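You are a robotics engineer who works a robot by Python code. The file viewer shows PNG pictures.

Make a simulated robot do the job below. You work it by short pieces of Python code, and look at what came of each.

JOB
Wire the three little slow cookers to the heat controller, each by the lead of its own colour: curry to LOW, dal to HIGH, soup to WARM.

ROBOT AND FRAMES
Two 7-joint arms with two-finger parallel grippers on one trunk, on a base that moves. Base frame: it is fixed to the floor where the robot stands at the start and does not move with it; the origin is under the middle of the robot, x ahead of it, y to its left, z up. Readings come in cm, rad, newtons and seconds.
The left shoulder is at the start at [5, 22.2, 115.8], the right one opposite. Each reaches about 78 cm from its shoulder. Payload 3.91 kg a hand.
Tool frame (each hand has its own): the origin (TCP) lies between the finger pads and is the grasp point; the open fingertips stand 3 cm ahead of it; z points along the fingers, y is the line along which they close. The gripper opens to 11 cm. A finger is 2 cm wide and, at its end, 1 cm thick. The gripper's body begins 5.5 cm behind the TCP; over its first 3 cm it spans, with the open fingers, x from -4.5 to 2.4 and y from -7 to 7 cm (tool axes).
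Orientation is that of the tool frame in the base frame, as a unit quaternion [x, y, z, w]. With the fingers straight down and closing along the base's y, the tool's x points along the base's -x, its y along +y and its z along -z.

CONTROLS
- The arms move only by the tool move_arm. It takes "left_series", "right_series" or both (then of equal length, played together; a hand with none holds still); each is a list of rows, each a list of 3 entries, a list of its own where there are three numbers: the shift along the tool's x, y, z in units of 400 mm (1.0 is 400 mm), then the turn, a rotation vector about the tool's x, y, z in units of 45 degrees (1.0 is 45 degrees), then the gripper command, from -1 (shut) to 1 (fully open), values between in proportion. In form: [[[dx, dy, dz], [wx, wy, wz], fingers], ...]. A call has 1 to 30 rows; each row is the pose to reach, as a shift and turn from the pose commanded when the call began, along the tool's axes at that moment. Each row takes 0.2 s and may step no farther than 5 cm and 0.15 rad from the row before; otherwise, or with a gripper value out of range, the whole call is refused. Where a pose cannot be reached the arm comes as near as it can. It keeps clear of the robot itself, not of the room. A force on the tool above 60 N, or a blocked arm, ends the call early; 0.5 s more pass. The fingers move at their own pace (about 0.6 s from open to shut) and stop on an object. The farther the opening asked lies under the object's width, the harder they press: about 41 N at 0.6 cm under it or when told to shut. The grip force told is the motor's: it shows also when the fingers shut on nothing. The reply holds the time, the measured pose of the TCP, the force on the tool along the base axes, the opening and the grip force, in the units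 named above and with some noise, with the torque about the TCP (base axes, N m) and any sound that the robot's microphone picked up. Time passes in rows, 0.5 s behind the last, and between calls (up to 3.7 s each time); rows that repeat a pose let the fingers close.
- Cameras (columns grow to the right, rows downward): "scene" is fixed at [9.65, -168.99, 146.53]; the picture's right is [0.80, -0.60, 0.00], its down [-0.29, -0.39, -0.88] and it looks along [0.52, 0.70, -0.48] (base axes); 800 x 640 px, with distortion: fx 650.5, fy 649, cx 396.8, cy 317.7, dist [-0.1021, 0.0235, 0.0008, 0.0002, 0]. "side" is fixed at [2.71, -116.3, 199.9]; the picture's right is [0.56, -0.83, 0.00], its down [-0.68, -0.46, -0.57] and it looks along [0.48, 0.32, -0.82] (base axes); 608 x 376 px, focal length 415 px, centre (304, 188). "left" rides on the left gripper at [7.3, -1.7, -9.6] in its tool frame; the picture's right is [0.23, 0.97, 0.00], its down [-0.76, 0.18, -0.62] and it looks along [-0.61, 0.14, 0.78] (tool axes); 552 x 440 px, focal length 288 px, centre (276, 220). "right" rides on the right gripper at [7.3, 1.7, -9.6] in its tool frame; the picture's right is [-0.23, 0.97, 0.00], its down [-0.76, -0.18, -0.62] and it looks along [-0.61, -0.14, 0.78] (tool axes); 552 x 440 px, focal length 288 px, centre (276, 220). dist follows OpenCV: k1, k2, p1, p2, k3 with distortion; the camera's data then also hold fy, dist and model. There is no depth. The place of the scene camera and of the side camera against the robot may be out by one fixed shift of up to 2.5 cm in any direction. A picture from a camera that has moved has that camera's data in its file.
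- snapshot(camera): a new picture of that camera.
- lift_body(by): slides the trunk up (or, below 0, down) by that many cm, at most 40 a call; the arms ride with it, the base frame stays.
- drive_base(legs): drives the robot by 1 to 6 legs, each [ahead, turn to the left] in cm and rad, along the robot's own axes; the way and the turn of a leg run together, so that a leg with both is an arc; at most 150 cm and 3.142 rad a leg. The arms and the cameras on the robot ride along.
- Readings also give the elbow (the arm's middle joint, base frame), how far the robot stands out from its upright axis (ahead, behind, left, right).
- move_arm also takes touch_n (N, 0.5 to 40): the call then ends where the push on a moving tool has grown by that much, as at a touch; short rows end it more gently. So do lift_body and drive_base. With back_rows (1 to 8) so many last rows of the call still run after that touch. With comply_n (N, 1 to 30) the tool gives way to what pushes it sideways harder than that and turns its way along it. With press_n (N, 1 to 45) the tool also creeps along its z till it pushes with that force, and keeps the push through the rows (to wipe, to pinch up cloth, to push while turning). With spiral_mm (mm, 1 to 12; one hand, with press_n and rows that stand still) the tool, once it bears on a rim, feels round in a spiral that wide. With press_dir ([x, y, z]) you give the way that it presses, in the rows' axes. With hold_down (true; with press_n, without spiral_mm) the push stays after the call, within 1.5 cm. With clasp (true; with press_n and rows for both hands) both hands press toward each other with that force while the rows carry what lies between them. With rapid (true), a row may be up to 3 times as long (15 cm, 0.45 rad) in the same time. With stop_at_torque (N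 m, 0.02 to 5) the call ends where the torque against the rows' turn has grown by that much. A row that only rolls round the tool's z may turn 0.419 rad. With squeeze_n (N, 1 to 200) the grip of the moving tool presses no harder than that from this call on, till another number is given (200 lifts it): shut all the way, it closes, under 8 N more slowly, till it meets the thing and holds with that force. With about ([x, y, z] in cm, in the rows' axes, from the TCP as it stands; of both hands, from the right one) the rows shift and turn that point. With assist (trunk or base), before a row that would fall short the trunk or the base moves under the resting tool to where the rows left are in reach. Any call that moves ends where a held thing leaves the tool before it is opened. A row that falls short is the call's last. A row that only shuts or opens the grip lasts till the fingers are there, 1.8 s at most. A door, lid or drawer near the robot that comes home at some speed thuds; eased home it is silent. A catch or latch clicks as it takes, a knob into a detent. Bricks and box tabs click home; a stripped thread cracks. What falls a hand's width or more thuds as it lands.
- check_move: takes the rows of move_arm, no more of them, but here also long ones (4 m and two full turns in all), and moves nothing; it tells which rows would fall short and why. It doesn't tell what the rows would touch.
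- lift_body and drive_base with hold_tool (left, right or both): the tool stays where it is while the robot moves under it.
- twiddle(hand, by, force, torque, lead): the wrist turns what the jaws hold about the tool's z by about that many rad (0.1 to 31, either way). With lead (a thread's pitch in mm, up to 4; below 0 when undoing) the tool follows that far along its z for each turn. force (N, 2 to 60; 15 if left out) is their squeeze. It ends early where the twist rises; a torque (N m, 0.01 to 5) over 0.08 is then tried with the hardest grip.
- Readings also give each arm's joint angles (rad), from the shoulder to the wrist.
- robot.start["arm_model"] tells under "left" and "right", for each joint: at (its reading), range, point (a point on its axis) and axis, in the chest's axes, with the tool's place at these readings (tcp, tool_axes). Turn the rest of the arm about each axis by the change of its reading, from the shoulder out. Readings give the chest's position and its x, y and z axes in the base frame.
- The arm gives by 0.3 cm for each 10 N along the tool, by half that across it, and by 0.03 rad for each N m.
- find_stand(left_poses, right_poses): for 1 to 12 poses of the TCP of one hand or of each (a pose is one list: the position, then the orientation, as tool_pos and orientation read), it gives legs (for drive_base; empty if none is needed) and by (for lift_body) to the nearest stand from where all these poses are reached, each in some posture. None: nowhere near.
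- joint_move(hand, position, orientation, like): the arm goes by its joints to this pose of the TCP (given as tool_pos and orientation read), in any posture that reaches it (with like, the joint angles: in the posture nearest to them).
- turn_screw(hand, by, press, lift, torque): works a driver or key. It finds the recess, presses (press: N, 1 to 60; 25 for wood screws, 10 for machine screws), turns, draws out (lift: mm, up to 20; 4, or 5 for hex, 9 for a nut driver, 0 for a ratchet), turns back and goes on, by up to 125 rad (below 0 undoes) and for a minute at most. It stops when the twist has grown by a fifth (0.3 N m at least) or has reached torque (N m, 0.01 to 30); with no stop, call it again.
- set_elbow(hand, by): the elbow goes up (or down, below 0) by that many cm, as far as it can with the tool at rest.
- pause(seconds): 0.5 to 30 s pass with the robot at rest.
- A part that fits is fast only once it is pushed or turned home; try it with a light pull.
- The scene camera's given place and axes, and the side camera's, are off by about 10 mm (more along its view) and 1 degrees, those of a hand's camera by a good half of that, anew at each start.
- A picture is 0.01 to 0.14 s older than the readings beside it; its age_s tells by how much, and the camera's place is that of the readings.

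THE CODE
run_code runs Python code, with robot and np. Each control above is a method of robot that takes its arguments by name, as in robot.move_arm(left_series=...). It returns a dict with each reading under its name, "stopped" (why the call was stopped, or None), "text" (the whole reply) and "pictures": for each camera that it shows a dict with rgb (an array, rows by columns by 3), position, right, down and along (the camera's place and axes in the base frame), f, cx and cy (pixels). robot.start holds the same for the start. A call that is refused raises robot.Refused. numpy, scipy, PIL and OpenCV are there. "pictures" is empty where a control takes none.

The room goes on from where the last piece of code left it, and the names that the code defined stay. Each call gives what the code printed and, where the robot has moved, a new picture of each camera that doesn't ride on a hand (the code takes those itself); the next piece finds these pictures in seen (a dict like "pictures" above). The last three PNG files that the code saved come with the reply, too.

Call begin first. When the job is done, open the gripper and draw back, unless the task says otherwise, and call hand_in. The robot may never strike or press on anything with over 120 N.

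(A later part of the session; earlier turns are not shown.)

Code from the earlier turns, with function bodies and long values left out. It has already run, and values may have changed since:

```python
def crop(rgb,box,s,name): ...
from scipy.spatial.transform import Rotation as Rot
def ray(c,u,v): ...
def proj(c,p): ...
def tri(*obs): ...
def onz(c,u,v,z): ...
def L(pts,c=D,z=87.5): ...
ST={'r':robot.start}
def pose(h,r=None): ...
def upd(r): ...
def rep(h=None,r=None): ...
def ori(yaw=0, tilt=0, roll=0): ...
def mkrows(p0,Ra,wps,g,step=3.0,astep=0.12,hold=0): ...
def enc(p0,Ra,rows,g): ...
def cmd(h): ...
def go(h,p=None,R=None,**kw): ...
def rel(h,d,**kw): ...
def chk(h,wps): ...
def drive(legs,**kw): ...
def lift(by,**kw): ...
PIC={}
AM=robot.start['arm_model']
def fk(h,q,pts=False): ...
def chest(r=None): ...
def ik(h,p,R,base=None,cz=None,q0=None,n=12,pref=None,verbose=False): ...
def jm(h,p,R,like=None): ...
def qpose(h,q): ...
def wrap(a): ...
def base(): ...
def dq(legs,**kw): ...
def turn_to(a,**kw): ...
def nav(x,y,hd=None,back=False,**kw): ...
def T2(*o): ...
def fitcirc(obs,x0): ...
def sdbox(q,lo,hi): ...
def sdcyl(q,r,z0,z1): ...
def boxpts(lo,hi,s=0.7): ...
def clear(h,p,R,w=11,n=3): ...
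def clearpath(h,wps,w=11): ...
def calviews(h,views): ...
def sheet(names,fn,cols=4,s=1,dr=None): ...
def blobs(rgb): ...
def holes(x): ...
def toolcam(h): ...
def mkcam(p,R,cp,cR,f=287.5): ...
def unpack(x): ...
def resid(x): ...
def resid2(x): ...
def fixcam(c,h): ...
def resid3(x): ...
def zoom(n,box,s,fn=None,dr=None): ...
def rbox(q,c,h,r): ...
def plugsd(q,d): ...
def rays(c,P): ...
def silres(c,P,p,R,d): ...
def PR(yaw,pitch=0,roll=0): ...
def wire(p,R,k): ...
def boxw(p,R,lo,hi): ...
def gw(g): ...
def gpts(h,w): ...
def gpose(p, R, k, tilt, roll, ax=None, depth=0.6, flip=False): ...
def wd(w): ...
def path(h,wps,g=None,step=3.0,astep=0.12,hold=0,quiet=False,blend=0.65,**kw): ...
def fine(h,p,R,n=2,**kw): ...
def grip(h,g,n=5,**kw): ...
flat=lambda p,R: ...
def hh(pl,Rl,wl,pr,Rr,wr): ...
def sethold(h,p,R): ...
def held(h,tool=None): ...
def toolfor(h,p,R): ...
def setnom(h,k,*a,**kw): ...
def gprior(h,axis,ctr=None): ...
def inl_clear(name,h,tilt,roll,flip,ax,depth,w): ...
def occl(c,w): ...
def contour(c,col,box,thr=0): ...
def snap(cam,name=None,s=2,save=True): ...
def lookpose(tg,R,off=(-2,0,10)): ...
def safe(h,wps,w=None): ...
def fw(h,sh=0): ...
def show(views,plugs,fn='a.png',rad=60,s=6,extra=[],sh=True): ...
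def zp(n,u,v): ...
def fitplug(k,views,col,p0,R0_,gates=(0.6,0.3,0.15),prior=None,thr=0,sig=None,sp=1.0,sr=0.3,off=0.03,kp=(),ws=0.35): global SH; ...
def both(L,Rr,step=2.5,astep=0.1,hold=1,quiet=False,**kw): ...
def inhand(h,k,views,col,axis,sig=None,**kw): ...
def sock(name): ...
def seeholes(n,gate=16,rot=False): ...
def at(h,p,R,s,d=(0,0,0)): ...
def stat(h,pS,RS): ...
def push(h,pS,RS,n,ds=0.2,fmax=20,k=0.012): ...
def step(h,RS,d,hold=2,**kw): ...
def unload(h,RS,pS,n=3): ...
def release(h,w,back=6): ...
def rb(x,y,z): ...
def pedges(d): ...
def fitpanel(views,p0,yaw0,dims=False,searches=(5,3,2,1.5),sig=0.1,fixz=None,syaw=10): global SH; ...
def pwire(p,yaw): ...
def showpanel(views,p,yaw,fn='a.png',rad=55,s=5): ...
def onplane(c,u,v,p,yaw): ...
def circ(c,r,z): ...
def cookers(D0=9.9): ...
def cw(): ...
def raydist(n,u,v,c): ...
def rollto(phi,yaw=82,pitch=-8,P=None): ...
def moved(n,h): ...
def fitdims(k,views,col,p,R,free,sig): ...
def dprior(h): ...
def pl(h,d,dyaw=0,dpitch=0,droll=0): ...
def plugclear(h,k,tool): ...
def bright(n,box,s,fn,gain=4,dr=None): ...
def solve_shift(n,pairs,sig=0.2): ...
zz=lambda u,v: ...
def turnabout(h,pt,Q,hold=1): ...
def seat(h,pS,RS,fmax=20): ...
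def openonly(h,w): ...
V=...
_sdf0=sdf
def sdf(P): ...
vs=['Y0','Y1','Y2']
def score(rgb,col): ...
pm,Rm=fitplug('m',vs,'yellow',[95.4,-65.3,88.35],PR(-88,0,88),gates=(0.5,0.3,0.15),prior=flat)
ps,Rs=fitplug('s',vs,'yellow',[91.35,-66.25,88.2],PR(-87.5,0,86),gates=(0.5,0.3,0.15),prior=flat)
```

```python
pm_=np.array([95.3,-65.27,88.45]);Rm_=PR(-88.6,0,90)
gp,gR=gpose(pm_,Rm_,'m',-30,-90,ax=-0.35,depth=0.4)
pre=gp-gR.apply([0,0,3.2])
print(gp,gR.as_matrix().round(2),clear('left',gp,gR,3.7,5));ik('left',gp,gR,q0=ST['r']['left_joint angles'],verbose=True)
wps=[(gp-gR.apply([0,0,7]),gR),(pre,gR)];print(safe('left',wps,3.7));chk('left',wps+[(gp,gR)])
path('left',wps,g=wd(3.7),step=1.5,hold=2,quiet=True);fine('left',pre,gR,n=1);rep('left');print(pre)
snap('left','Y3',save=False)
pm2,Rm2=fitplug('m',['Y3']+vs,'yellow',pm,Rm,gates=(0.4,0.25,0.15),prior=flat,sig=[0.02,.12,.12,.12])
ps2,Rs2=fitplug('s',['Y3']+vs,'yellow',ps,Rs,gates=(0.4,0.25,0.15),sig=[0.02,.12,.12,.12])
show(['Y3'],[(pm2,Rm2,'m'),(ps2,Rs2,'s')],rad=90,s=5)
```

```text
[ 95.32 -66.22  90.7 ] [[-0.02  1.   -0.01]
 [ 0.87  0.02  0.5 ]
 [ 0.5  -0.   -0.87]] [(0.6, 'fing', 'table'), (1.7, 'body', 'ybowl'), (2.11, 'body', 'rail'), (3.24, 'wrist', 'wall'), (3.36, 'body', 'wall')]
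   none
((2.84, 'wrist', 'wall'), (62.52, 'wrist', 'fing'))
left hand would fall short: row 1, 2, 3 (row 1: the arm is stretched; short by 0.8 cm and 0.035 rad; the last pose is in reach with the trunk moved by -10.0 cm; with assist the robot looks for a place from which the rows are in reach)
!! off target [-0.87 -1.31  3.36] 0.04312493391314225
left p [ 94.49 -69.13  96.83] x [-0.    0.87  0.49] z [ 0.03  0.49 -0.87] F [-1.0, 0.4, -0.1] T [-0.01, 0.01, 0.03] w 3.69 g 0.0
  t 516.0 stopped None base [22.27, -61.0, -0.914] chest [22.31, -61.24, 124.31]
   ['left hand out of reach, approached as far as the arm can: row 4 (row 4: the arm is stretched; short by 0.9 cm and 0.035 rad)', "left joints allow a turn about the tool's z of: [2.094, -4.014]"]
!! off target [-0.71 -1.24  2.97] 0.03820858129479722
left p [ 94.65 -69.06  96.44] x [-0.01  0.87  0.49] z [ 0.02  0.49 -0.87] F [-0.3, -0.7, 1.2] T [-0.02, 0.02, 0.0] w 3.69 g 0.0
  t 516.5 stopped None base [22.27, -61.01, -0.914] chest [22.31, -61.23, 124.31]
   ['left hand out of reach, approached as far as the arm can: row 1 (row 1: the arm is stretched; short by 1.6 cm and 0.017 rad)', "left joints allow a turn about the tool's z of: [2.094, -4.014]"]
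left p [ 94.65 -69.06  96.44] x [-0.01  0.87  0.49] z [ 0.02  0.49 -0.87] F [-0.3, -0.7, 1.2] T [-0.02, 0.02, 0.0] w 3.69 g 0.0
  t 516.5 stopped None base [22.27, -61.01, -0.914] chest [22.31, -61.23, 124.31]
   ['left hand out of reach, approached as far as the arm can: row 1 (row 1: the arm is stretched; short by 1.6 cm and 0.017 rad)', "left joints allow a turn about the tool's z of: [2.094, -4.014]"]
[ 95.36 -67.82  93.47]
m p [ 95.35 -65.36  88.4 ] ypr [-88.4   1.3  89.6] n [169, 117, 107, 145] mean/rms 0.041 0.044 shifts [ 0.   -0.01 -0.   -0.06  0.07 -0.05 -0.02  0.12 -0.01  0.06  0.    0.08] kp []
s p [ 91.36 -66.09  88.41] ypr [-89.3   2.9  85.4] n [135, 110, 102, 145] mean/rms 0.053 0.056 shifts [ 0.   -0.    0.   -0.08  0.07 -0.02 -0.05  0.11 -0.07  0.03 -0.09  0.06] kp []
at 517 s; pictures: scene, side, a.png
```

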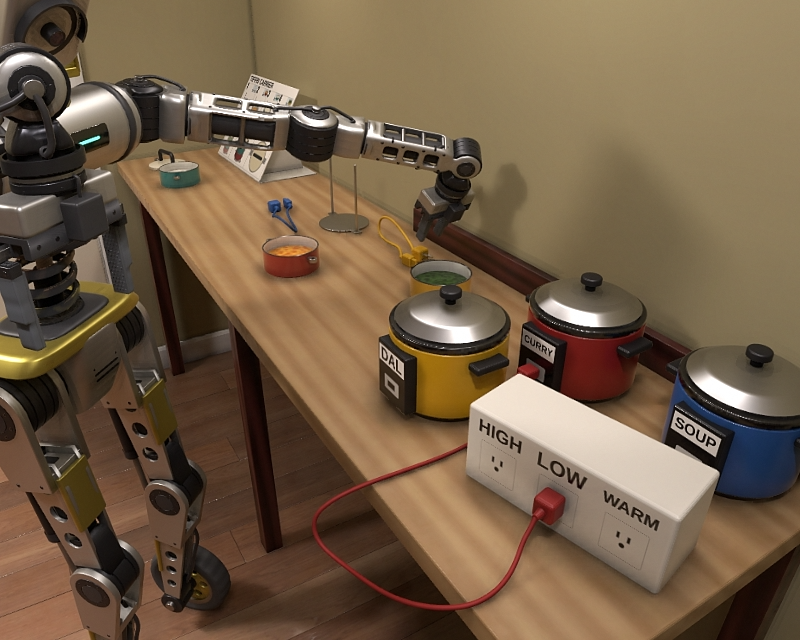

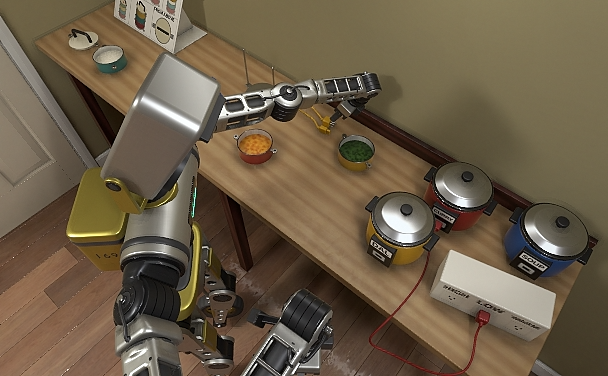

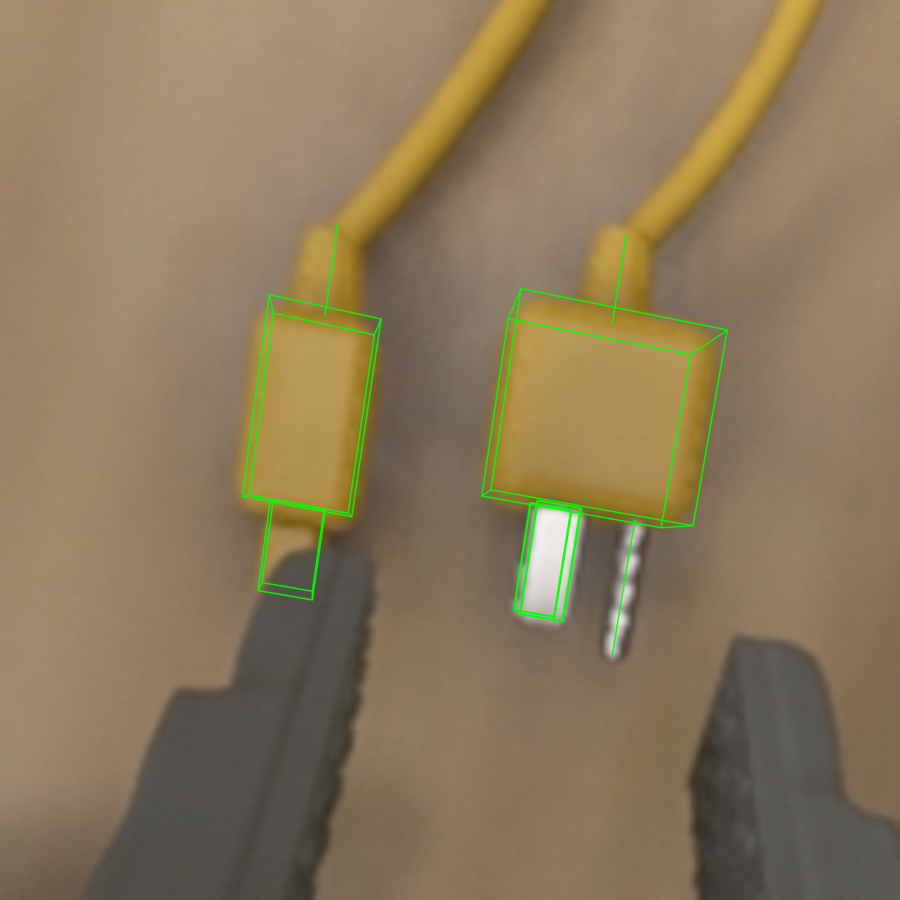

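```python
p,R=pose('left');go('left',p+[-4,0,4],R,quiet=True)
b=base()
for fw in (6,10,14):
  for cz in (118,114):
    bb=np.r_[rb(fw,0,0)[:2],b[2]];print(fw,cz,bb);ik('left',gp,gR,base=bb,cz=cz,q0=ST['r']['left_joint angles'],verbose=True)
```

```text
6 118 [ 25.93 -65.76  -0.91]
   0.0054 [ 1.43  0.99 -1.75  0.96  1.36 -1.7  -0.65] elbow [ 76.27 -55.75 115.13]
6 114 [ 25.93 -65.76  -0.91]
   0.0068 [ 1.56  1.02 -1.83  1.01  1.4  -1.76 -0.65] elbow [ 76.39 -55.03 113.35]
10 118 [ 28.38 -68.93  -0.91]
   0.0056 [ 1.43  1.15 -1.75  1.21  1.35 -1.71 -0.55] elbow [ 78.32 -54.18 115.71]
10 114 [ 28.38 -68.93  -0.91]
   0.0072 [ 1.58  1.18 -1.82  1.25  1.37 -1.78 -0.56] elbow [ 78.28 -53.49 113.59]
14 118 [ 30.82 -72.1   -0.91]
   0.0056 [ 1.38  1.29 -1.69  1.41  1.32 -1.73 -0.5 ] elbow [ 79.73 -53.18 115.83]
14 114 [ 30.82 -72.1   -0.91]
   0.0074 [ 1.53  1.32 -1.75  1.45  1.33 -1.81 -0.51] elbow [ 79.56 -52.47 113.27]
at 518 s; pictures: scene, side
```

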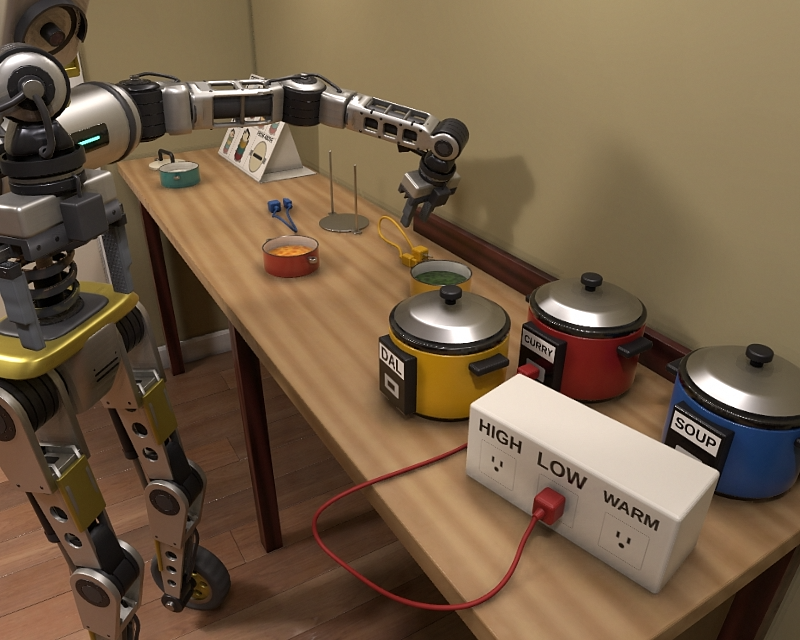

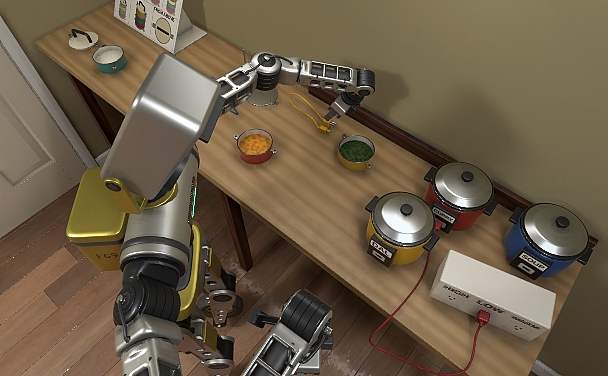

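```python
for z in (80,85,90,95):
    print(z,onz(seen['scene'],136,298,z).round(1),onz(seen['side'],200,228,z).round(1))
print(tri((seen['scene'],136,298),(seen['side'],198,225)))
print(tri((seen['scene'],160,400),(seen['side'],221,262)))
print(tri((seen['scene'],228,578),(seen['side'],243,308)))
print(ST['r']['stands out'])
```

```text
80 [ 39.7 -29.3  80. ] [ 39.9 -50.2  80. ]
85 [ 37.4 -39.8  85. ] [ 38.3 -52.9  85. ]
90 [ 35.2 -50.3  90. ] [ 36.8 -55.7  90. ]
95 [ 32.9 -60.8  95. ] [ 35.2 -58.5  95. ]
(array([ 35.04, -56.29,  93.08]), array([1.16, 1.16]))
(array([ 34.68, -60.91,  73.03]), array([1.48, 1.48]))
(array([ 40.14, -57.8 ,  13.02]), array([0.02, 0.02]))
[59.6, 29.3, 53.0, 56.5]
at 518 s; pictures: none, as the robot has not moved
```

```python
dq([[7,0]],hold_tool='left');r=lift(-6,hold_tool='left');print(r['left_elbow'])
wps=[(gp-gR.apply([0,0,7]),gR),(pre,gR)];r=chk('left',wps+[(gp,gR)])
if 'every row' in r['text']:
    path('left',wps,g=wd(3.7),step=1.5,hold=2,quiet=True);fine('left',pre,gR,n=1);rep('left');print(pre,ST['r']['left_elbow'])
    snap('left','Y4',save=False)
    pm2,Rm2=fitplug('m',['Y4','Y3']+vs,'yellow',pm2,Rm2,gates=(0.4,0.25,0.15),prior=flat,sig=[0.02,.15,.15,.15,.15])
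    ps2,Rs2=fitplug('s',['Y4','Y3']+vs,'yellow',ps2,Rs2,gates=(0.4,0.25,0.15),sig=[0.02,.15,.15,.15,.15])
    show(['Y4'],[(pm2,Rm2,'m'),(ps2,Rs2,'s')],rad=90,s=5)
```

```text
left p [ 90.35 -68.86 100.64] x [-0.01  0.87  0.49] z [ 0.02  0.49 -0.87] F [-0.3, -0.5, 0.3] T [0.02, 0.0, 0.02] w 3.69 g 0.1
right p [  23.34 -110.95  112.4 ] x [-0.54  0.84 -0.  ] z [ 0. -0. -1.] F [-0.6, 0.6, 0.3] T [0.01, -0.05, 0.01] w 10.98 g 0.1
  t 521.5 stopped None base [26.55, -66.27, -0.911] chest [26.46, -66.63, 118.5]
[76.41, -52.79, 119.79]
every row is in reach
left p [ 95.37 -67.91  93.6 ] x [-0.02  0.87  0.5 ] z [-0.01  0.5  -0.87] F [0.5, 0.4, 0.1] T [0.0, -0.02, -0.01] w 3.69 g 0.1
  t 524.9 stopped None base [26.56, -66.27, -0.911] chest [26.46, -66.64, 118.5]
   ["left joints allow a turn about the tool's z of: [2.269, -3.665]"]
[ 95.36 -67.82  93.47] [76.96, -56.46, 116.81]
m p [ 95.31 -65.31  88.57] ypr [-88.2   1.5  90.4] n [195, 167, 119, 107, 148] mean/rms 0.038 0.041 shifts [ 0.   -0.    0.    0.03 -0.08 -0.02 -0.05  0.11 -0.09 -0.04  0.16 -0.08  0.04 -0.03  0.07] kp []
s p [ 91.38 -66.06  88.78] ypr [-88.8   2.9  89.5] n [168, 141, 113, 102, 152] mean/rms 0.054 0.048 shifts [ 0.   -0.    0.    0.06 -0.19  0.1  -0.1   0.24 -0.07 -0.14  0.27 -0.19 -0.05 -0.06  0.11] kp []
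at 525 s; pictures: scene, side, a.png
```

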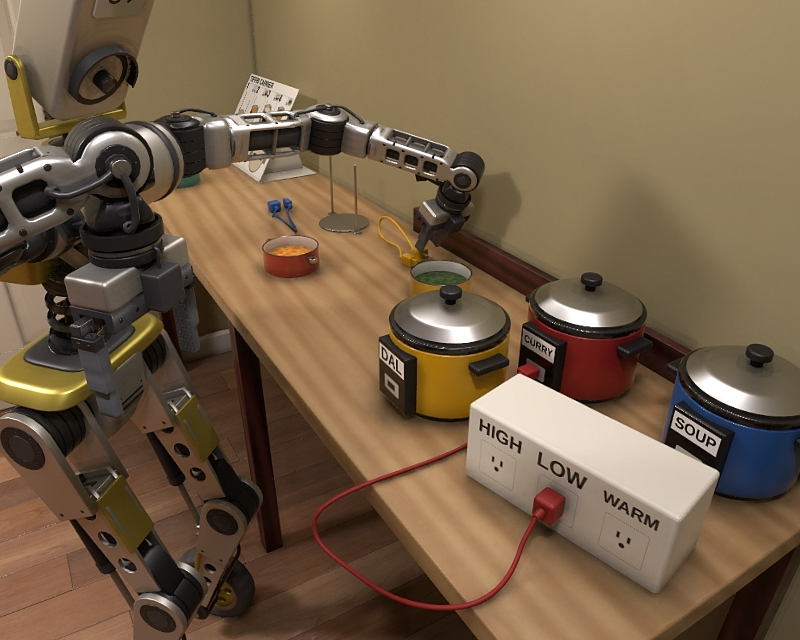

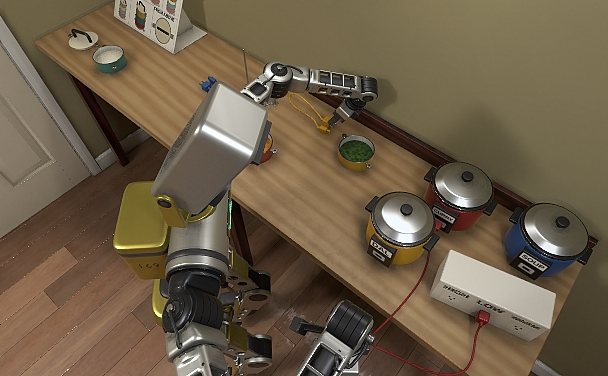

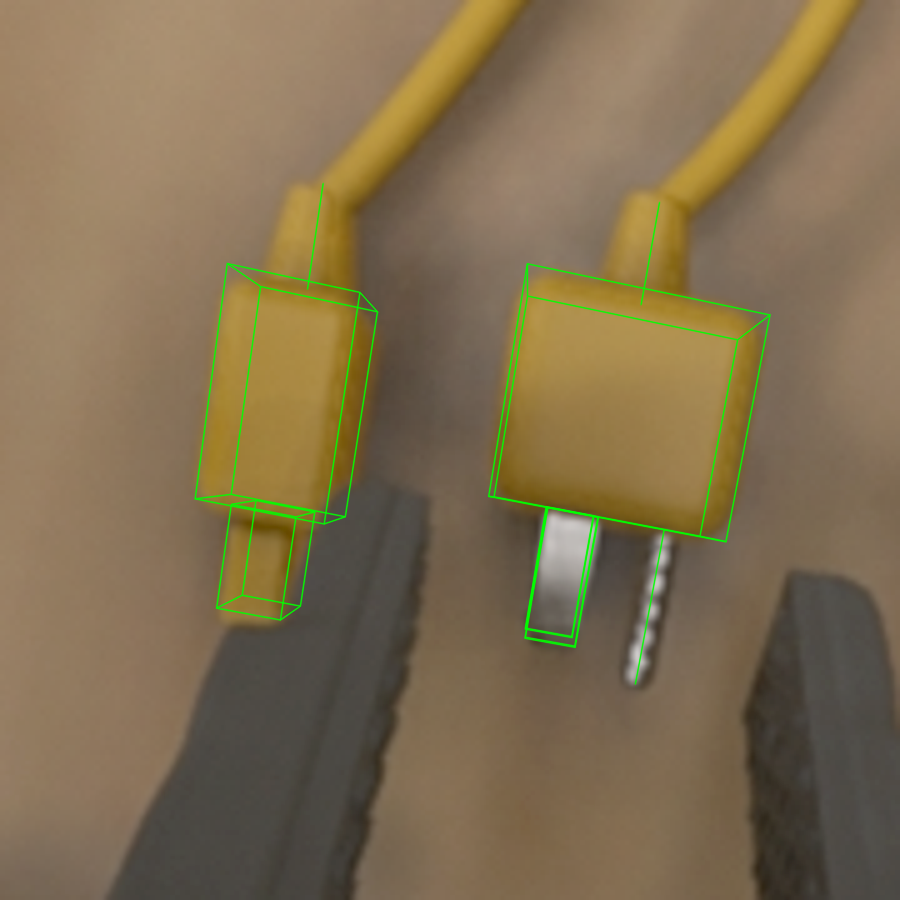

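```python
go('left',gp,gR,step=0.5,touch_n=4,hold=2)
snap('left','Y5',save=False)
if ST['ok']:
    grip('left',-1,n=6)
    snap('left','Y6',save=False)
    setnom('left','m',-30,-90,ax=-0.35,depth=0.4)
    p,R=inhand('left','m',['Y6'],'yellow',[0,0,1],sp=0.3,sr=0.1)
    show(['Y5','Y6'],[(p,R,'m')],rad=90,s=4,sh=False)
```

```text
left p [ 95.4  -66.06  90.76] x [-0.02  0.87  0.5 ] z [-0.01  0.5  -0.87] F [0.4, 0.1, 0.0] T [0.0, 0.04, -0.03] w 3.69 g 0.1
  t 526.9 stopped None base [26.55, -66.27, -0.911] chest [26.46, -66.63, 118.5]
   ["left joints allow a turn about the tool's z of: [2.269, -3.665]"]
left p [ 95.4  -66.09  90.75] x [-0.02  0.87  0.5 ] z [-0.01  0.5  -0.87] F [-0.2, -0.7, 0.0] T [0.0, 0.01, -0.03] w 2.88 g 40.9
  t 528.7 stopped None base [26.56, -66.27, -0.911] chest [26.47, -66.63, 118.5]
   ["left joints allow a turn about the tool's z of: [2.269, -3.665]"]
m p [ 95.33 -65.07  88.53] ypr [-88.2   1.7  90.1] n [173] mean/rms 0.037 0.034 shifts [-0.01  0.    0.  ] kp []
  vs held: d [-0.08  0.03  0.04] rot [ 0.2  0.6 -1.8]
at 529 s; pictures: scene, side, a.png
```

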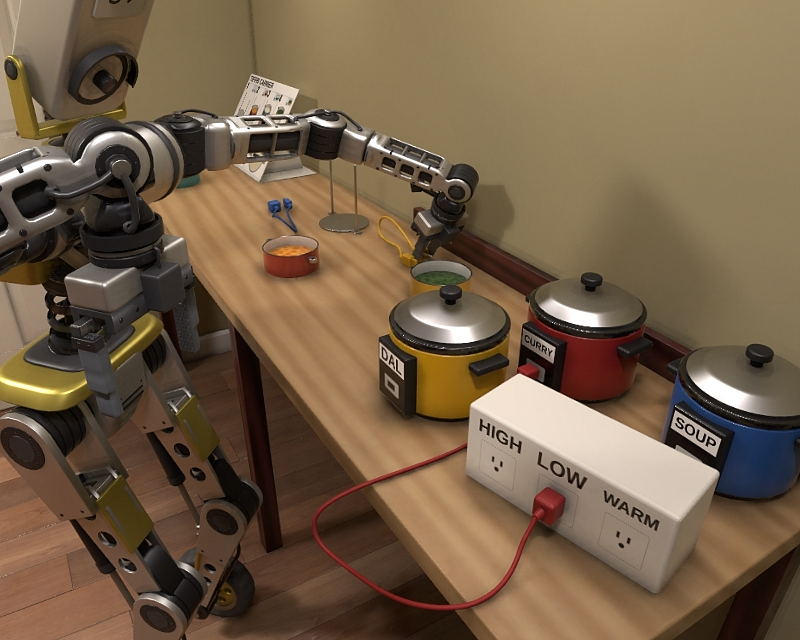

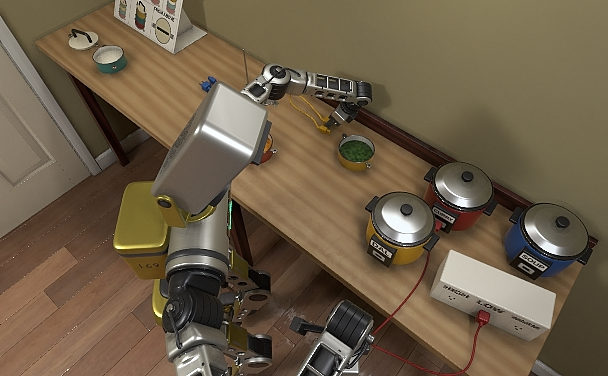

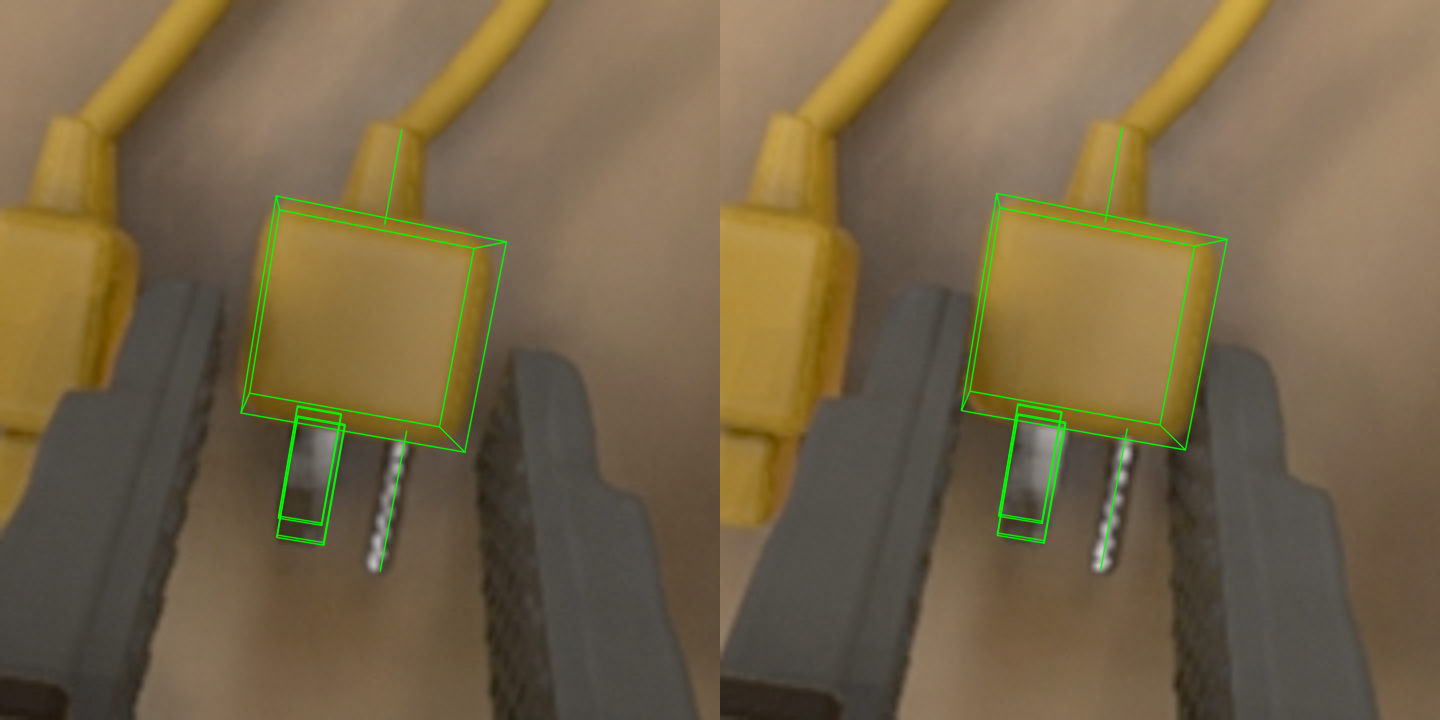

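```python
p,R=cmd('left')
wps=[(p+[-0.5,0,5],R),(p+[-4,0,14],R),(p+[-14,0,24],R)]
print(safe('left',wps));r=chk('left',wps)
if 'every row' in r['text']:
    path('left',wps,step=1.2,hold=2)
    snap('left','Y7')
```

```text
((2.3, 'fing', 'table'), (57.11, 'wrist', 'wrist'))
left hand would fall short: row 3 (row 3: joint 3, 6 at its end (1 is at the shoulder); short by 2.0 cm and 0.0 rad; another posture of the arm reaches the last pose; with assist the robot looks for a place from which the rows are in reach)
at 529 s; pictures: scene, side
```

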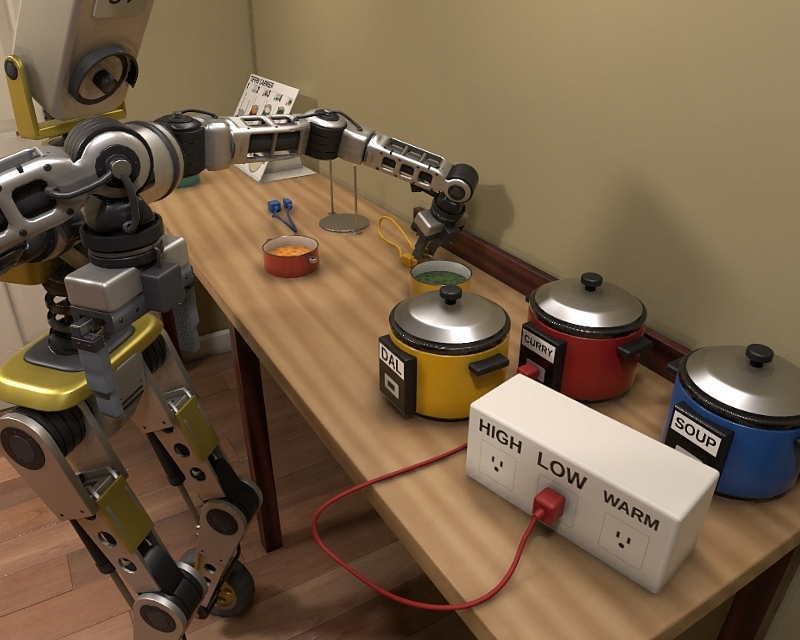

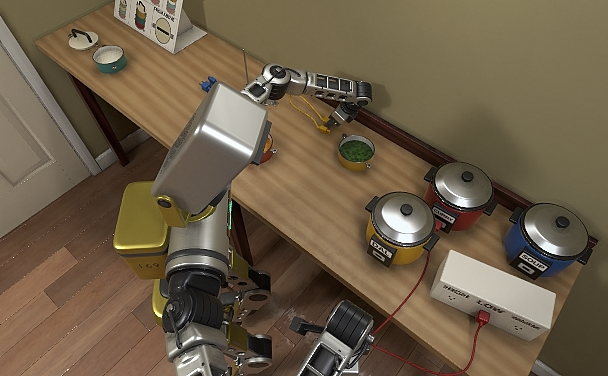

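```python
p,R=cmd('left')
R2=Rot.from_euler('z',15,degrees=True)*R*Rot.from_euler('y',0,degrees=True)
wps=[(p+[-0.5,0,5],R),(p+[-4,0,12],R)]
path('left',wps,step=1.2,hold=1,quiet=True);lift(5.5)
snap('left','Y7')
qL=np.array(ST['r']['left_joint angles']);qR=np.array(ST['r']['right_joint angles']);print(qL,qR,np.array(AM['left']['range']).T,np.array(AM['right']['range']).T)
bb=(16,-62,-0.25);res=[]
for yw in (-30,0,30,60):
  for pt in (0,-20):
    for rl in (30,45,62):
        P=np.array([62,-72,112.]);Rp=PR(np.degrees(bb[2])+yw,pt,rl)
        a=ik('left',*gpose(P,Rp,'m',-30,-90,ax=-0.35,depth=0.4),base=bb,cz=124,q0=qL);b_=ik('right',*gpose(P,Rp,'m',20,0,ax=-1.8,depth=0.9),base=bb,cz=124,q0=qR)
        if a and b_: res.append((round(a[0][0]+b_[0][0],4),yw,pt,rl,a[0][1],b_[0][1]))
for t in sorted(res,key=lambda t:t[0])[:8]: print(t)
```

```text
left p [ 91.39 -66.33 107.95] x [-0.02  0.87  0.5 ] z [-0.01  0.5  -0.87] F [-1.0, -0.2, -0.8] T [-0.04, 0.01, -0.02] w 2.88 g 40.6
right p [  23.35 -110.93  117.46] x [-0.54  0.84 -0.  ] z [ 0. -0. -1.] F [0.0, 0.2, 0.1] T [0.0, -0.01, -0.01] w 10.98 g 0.1
  t 533.0 stopped None base [26.56, -66.28, -0.911] chest [26.51, -66.55, 123.82]
[ 1.69  1.17 -1.72  1.35  1.38 -2.01 -0.51] [ 2.17  1.27 -1.76  2.14  1.92 -1.79  0.97] [[-1.15 -0.4  -2.57  0.03 -2.86 -2.01 -3.  ]
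 [ 2.97  2.57  2.57  2.51  2.86  2.01  3.  ]] [[-1.15 -0.4  -2.57  0.03 -2.86 -2.01 -3.  ]
 [ 2.97  2.57  2.57  2.51  2.86  2.01  3.  ]]
(np.float64(0.0018), 30, -20, 30, array([ 1.1 ,  0.67, -0.92,  1.79,  1.73, -1.12,  0.96]), array([ 1.25,  0.68, -1.16,  1.98,  1.39, -0.99,  0.71]))
(np.float64(0.002), 30, -20, 45, array([ 1.37,  0.65, -1.17,  1.75,  1.74, -1.19,  1.21]), array([ 1.09,  0.69, -1.03,  1.87,  1.68, -0.91,  0.43]))
(np.float64(0.003), 30, 0, 30, array([ 0.95,  0.57, -0.74,  1.63,  1.89, -1.24,  0.99]), array([ 1.48,  0.55, -1.29,  1.73,  1.72, -1.22,  0.72]))
(np.float64(0.0035), 30, 0, 45, array([ 1.21,  0.58, -0.99,  1.55,  1.94, -1.32,  1.17]), array([ 1.25,  0.57, -1.07,  1.69,  1.81, -1.21,  0.62]))
(np.float64(0.0038), 60, -20, 30, array([ 1.05,  0.7 , -0.95,  2.12,  1.05, -1.08,  1.83]), array([ 1.27,  0.56, -1.11,  1.59,  1.92, -1.24, -0.14]))
(np.float64(0.0039), 30, -20, 62, array([ 1.61,  0.53, -1.39,  1.62,  1.81, -1.33,  1.41]), array([ 0.97,  0.66, -0.96,  1.72,  2.07, -0.91,  0.1 ]))
(np.float64(0.0048), 60, 0, 30, array([ 0.8 ,  0.68, -0.73,  2.06,  1.25, -0.94,  1.76]), array([ 1.52,  0.42, -1.31,  1.38,  2.01, -1.47,  0.02]))
(np.float64(0.005), 30, 0, 62, array([ 1.46,  0.49, -1.25,  1.39,  2.03, -1.46,  1.3 ]), array([ 1.01,  0.54, -0.84,  1.62,  1.92, -1.22,  0.51]))
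at 533 s; pictures: scene, side, Y7.png
```

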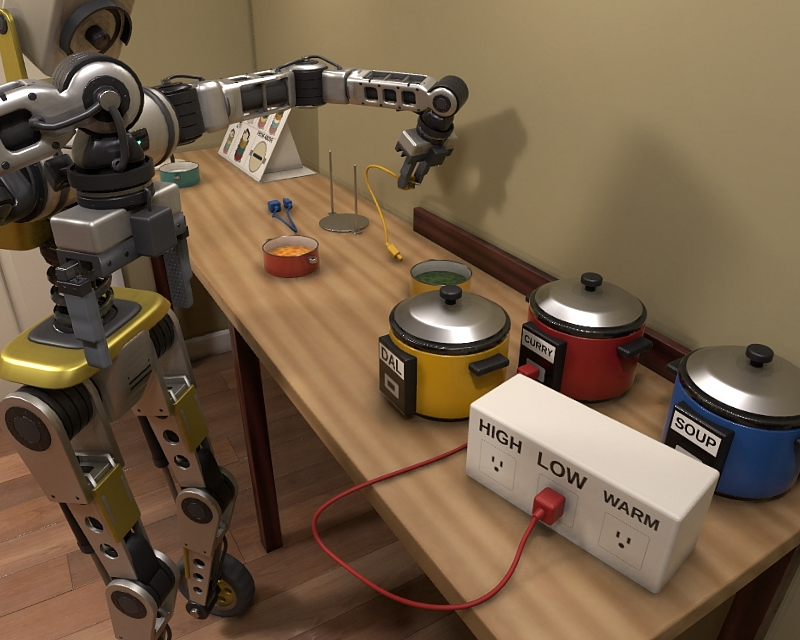

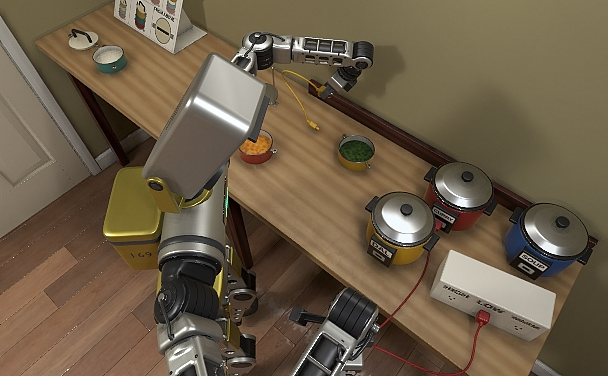

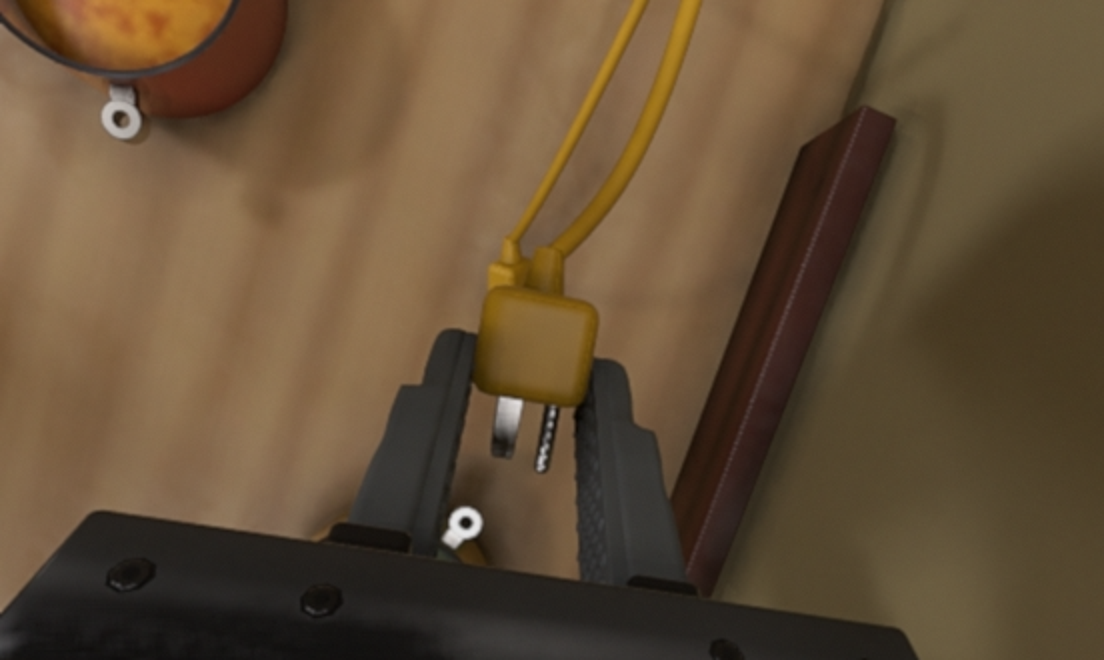

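```python
w1=toolfor('left',[88,-66,112],PR(-80,-15,75));w2=toolfor('left',[80,-68,117],PR(-55,-20,55));w3=toolfor('left',[72,-72,117],PR(-35,-20,45))
wps=[w1,w2,w3];print(safe('left',wps));r=chk('left',wps)
if 'every row' in r['text']:
    path('left',wps,step=1.2,astep=0.06,hold=3)
    snap('left','Y8')
```

```text
((5.08, 'wrist', 'wall'), (53.06, 'fing', 'fing'))
every row is in reach
left p [ 73.12 -70.99 118.91] x [-0.57  0.82  0.03] z [-0.56 -0.36 -0.74] F [-0.9, 1.0, -0.5] T [0.01, -0.07, 0.06] w 2.88 g 40.9
  t 538.2 stopped None base [26.56, -66.27, -0.911] chest [26.5, -66.53, 123.82]
   ["left joints allow a turn about the tool's z of: [3.316, -2.618]"]
at 538 s; pictures: scene, side, Y8.png
```

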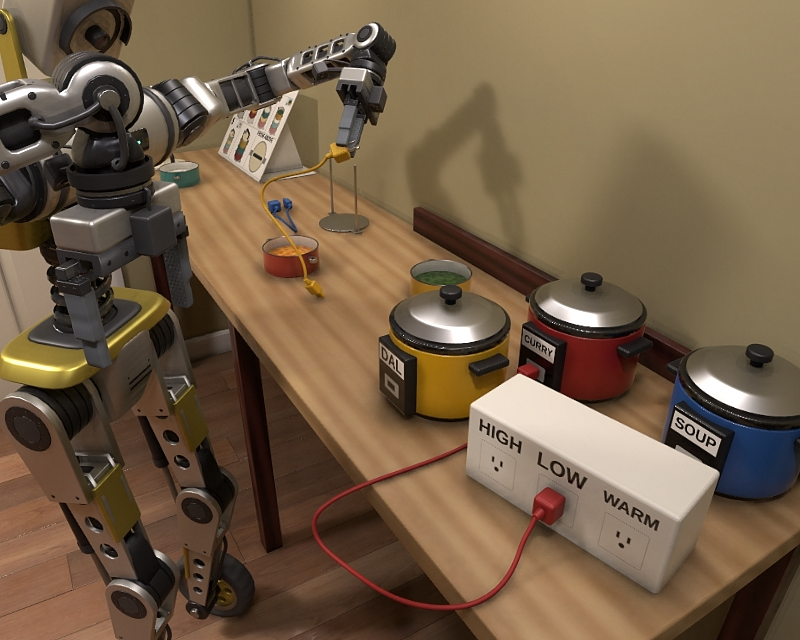

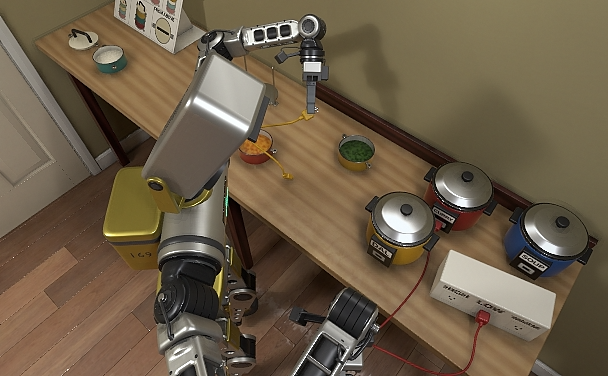

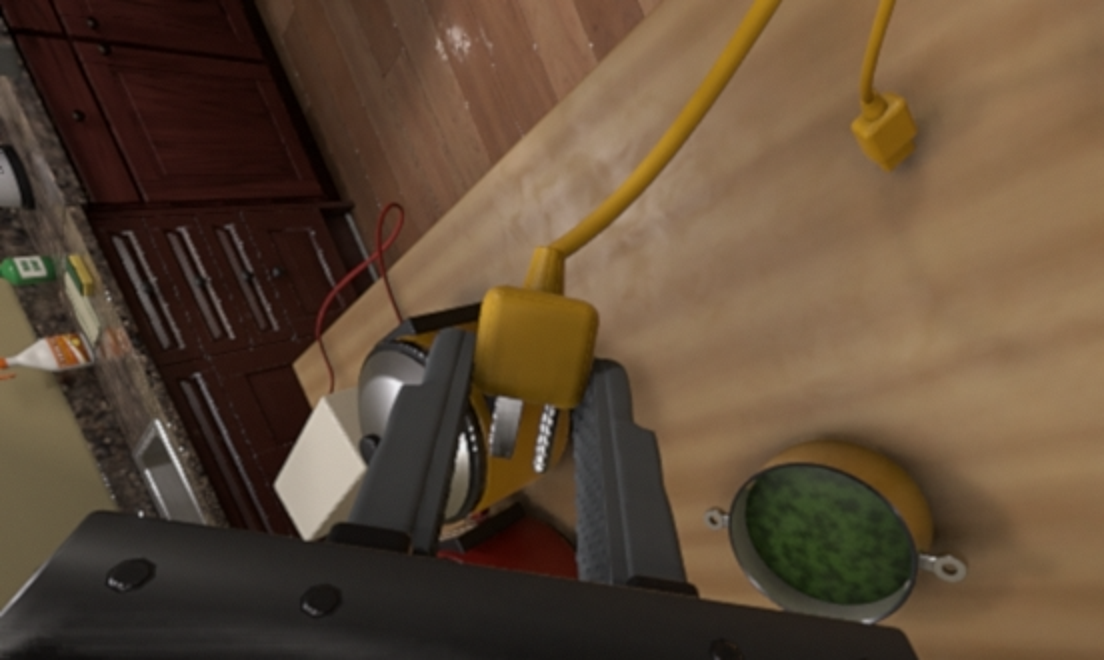

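```python
dq([[-7,0]],hold_tool='left');dq([[0,0.55]],hold_tool='left');rep()
P=np.array([69,-74,119.]);Rp=PR(5,-20,40)
wA=toolfor('left',P,Rp);gB=gpose(P,Rp,'m',20,0,ax=-1.8,depth=0.9)
ik('left',*wA,q0=ST['r']['left_joint angles'],verbose=True);ik('right',*gB,q0=ST['r']['right_joint angles'],verbose=True)
print(safe('left',[wA]));chk('left',[wA]);print(hh(*wA,2.88,*gB,4.0))
```

```text
left p [ 73.06 -70.82 119.07] x [-0.57  0.82  0.03] z [-0.56 -0.36 -0.74] F [0.0, -0.3, -0.5] T [-0.05, -0.04, 0.02] w 2.88 g 40.5
right p [  42.76 -100.35  117.79] x [-0.9   0.43 -0.  ] z [-0. -0. -1.] F [-0.1, -0.4, 0.5] T [0.02, -0.02, -0.01] w 10.98 g 0.0
  t 545.5 stopped None base [22.32, -61.37, -0.358] chest [22.23, -61.02, 124.21]
   0.0022 [ 1.55  0.7  -1.23  1.61  2.02 -1.23  0.97] elbow [ 63.46 -33.82 124.44]
   0.0006 [ 1.35  0.59 -1.09  1.86  1.54 -0.98  0.76] elbow [  37.35 -106.62  119.4 ]
((17.35, 'wrist', 'wall'), (27.87, 'fing', 'fing'))
every row is in reach
[(0.79, 'fing', 'fing'), (5.45, 'body', 'body'), (5.65, 'fing', 'body'), (5.81, 'body', 'fing')]
at 546 s; pictures: scene, side
```

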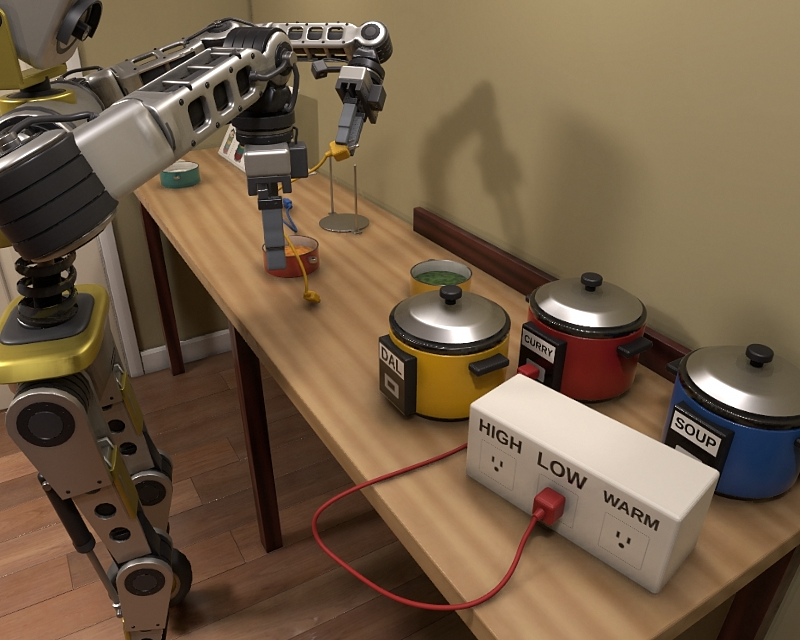

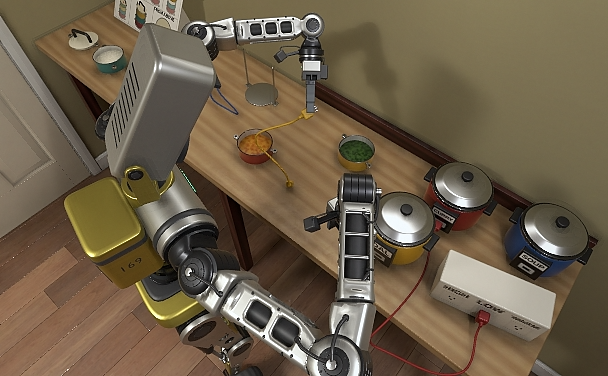

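```python
go('left',*wA,step=1.2,astep=0.06,hold=2,quiet=True)
P,Rp=held('left');gB=gpose(P,Rp,'m',20,0,ax=-1.8,depth=0.9)
wps=[(gB[0]-gB[1].apply([0,0,14]),gB[1]),(gB[0]-gB[1].apply([0,0,5]),gB[1])]
print(safe('right',wps,11));r=chk('right',wps)
if 'every row' in r['text']:
    path('right',wps,g=wd(4.0),step=2,hold=3);snap('right','H0');snap('left','H1',save=False)
    p,R=fitplug('m',['H0','H1'],'yellow',*held('left'),prior=gprior('left',[0,0,1]),sig=[0.03,0.12],gates=(0.4,0.25,0.15))
    pn,Rn=held('left');print('vs held',Rn.inv().apply(p-pn),np.degrees((Rn.inv()*R).as_rotvec()))
    show(['H0','H1'],[(p,R,'m')],rad=70,s=5)
```

```text
((19.46, 'fing', 'dal'), (3.66, 'fing', 'fing'))
every row is in reach
right p [ 63.78 -78.96 122.45] x [-0.81  0.16 -0.57] z [ 0.52  0.65 -0.56] F [0.3, -0.5, -0.1] T [-0.01, 0.02, 0.03] w 4.02 g 0.1
  t 553.7 stopped None base [22.32, -61.37, -0.358] chest [22.25, -61.01, 124.3]
   ["right joints allow a turn about the tool's z of: [2.967, -3.665]"]
m p [ 68.99 -74.1  118.84] ypr [  5.  -19.7  40.3] n [105, 115] mean/rms 0.053 0.052 shifts [-0.   -0.   -0.01  0.03  0.05  0.09] kp []
vs held [-0.07 -0.21 -0.02] [ 0.23  0.44 -0.05]
at 554 s; pictures: scene, side, H0.png, a.png
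```

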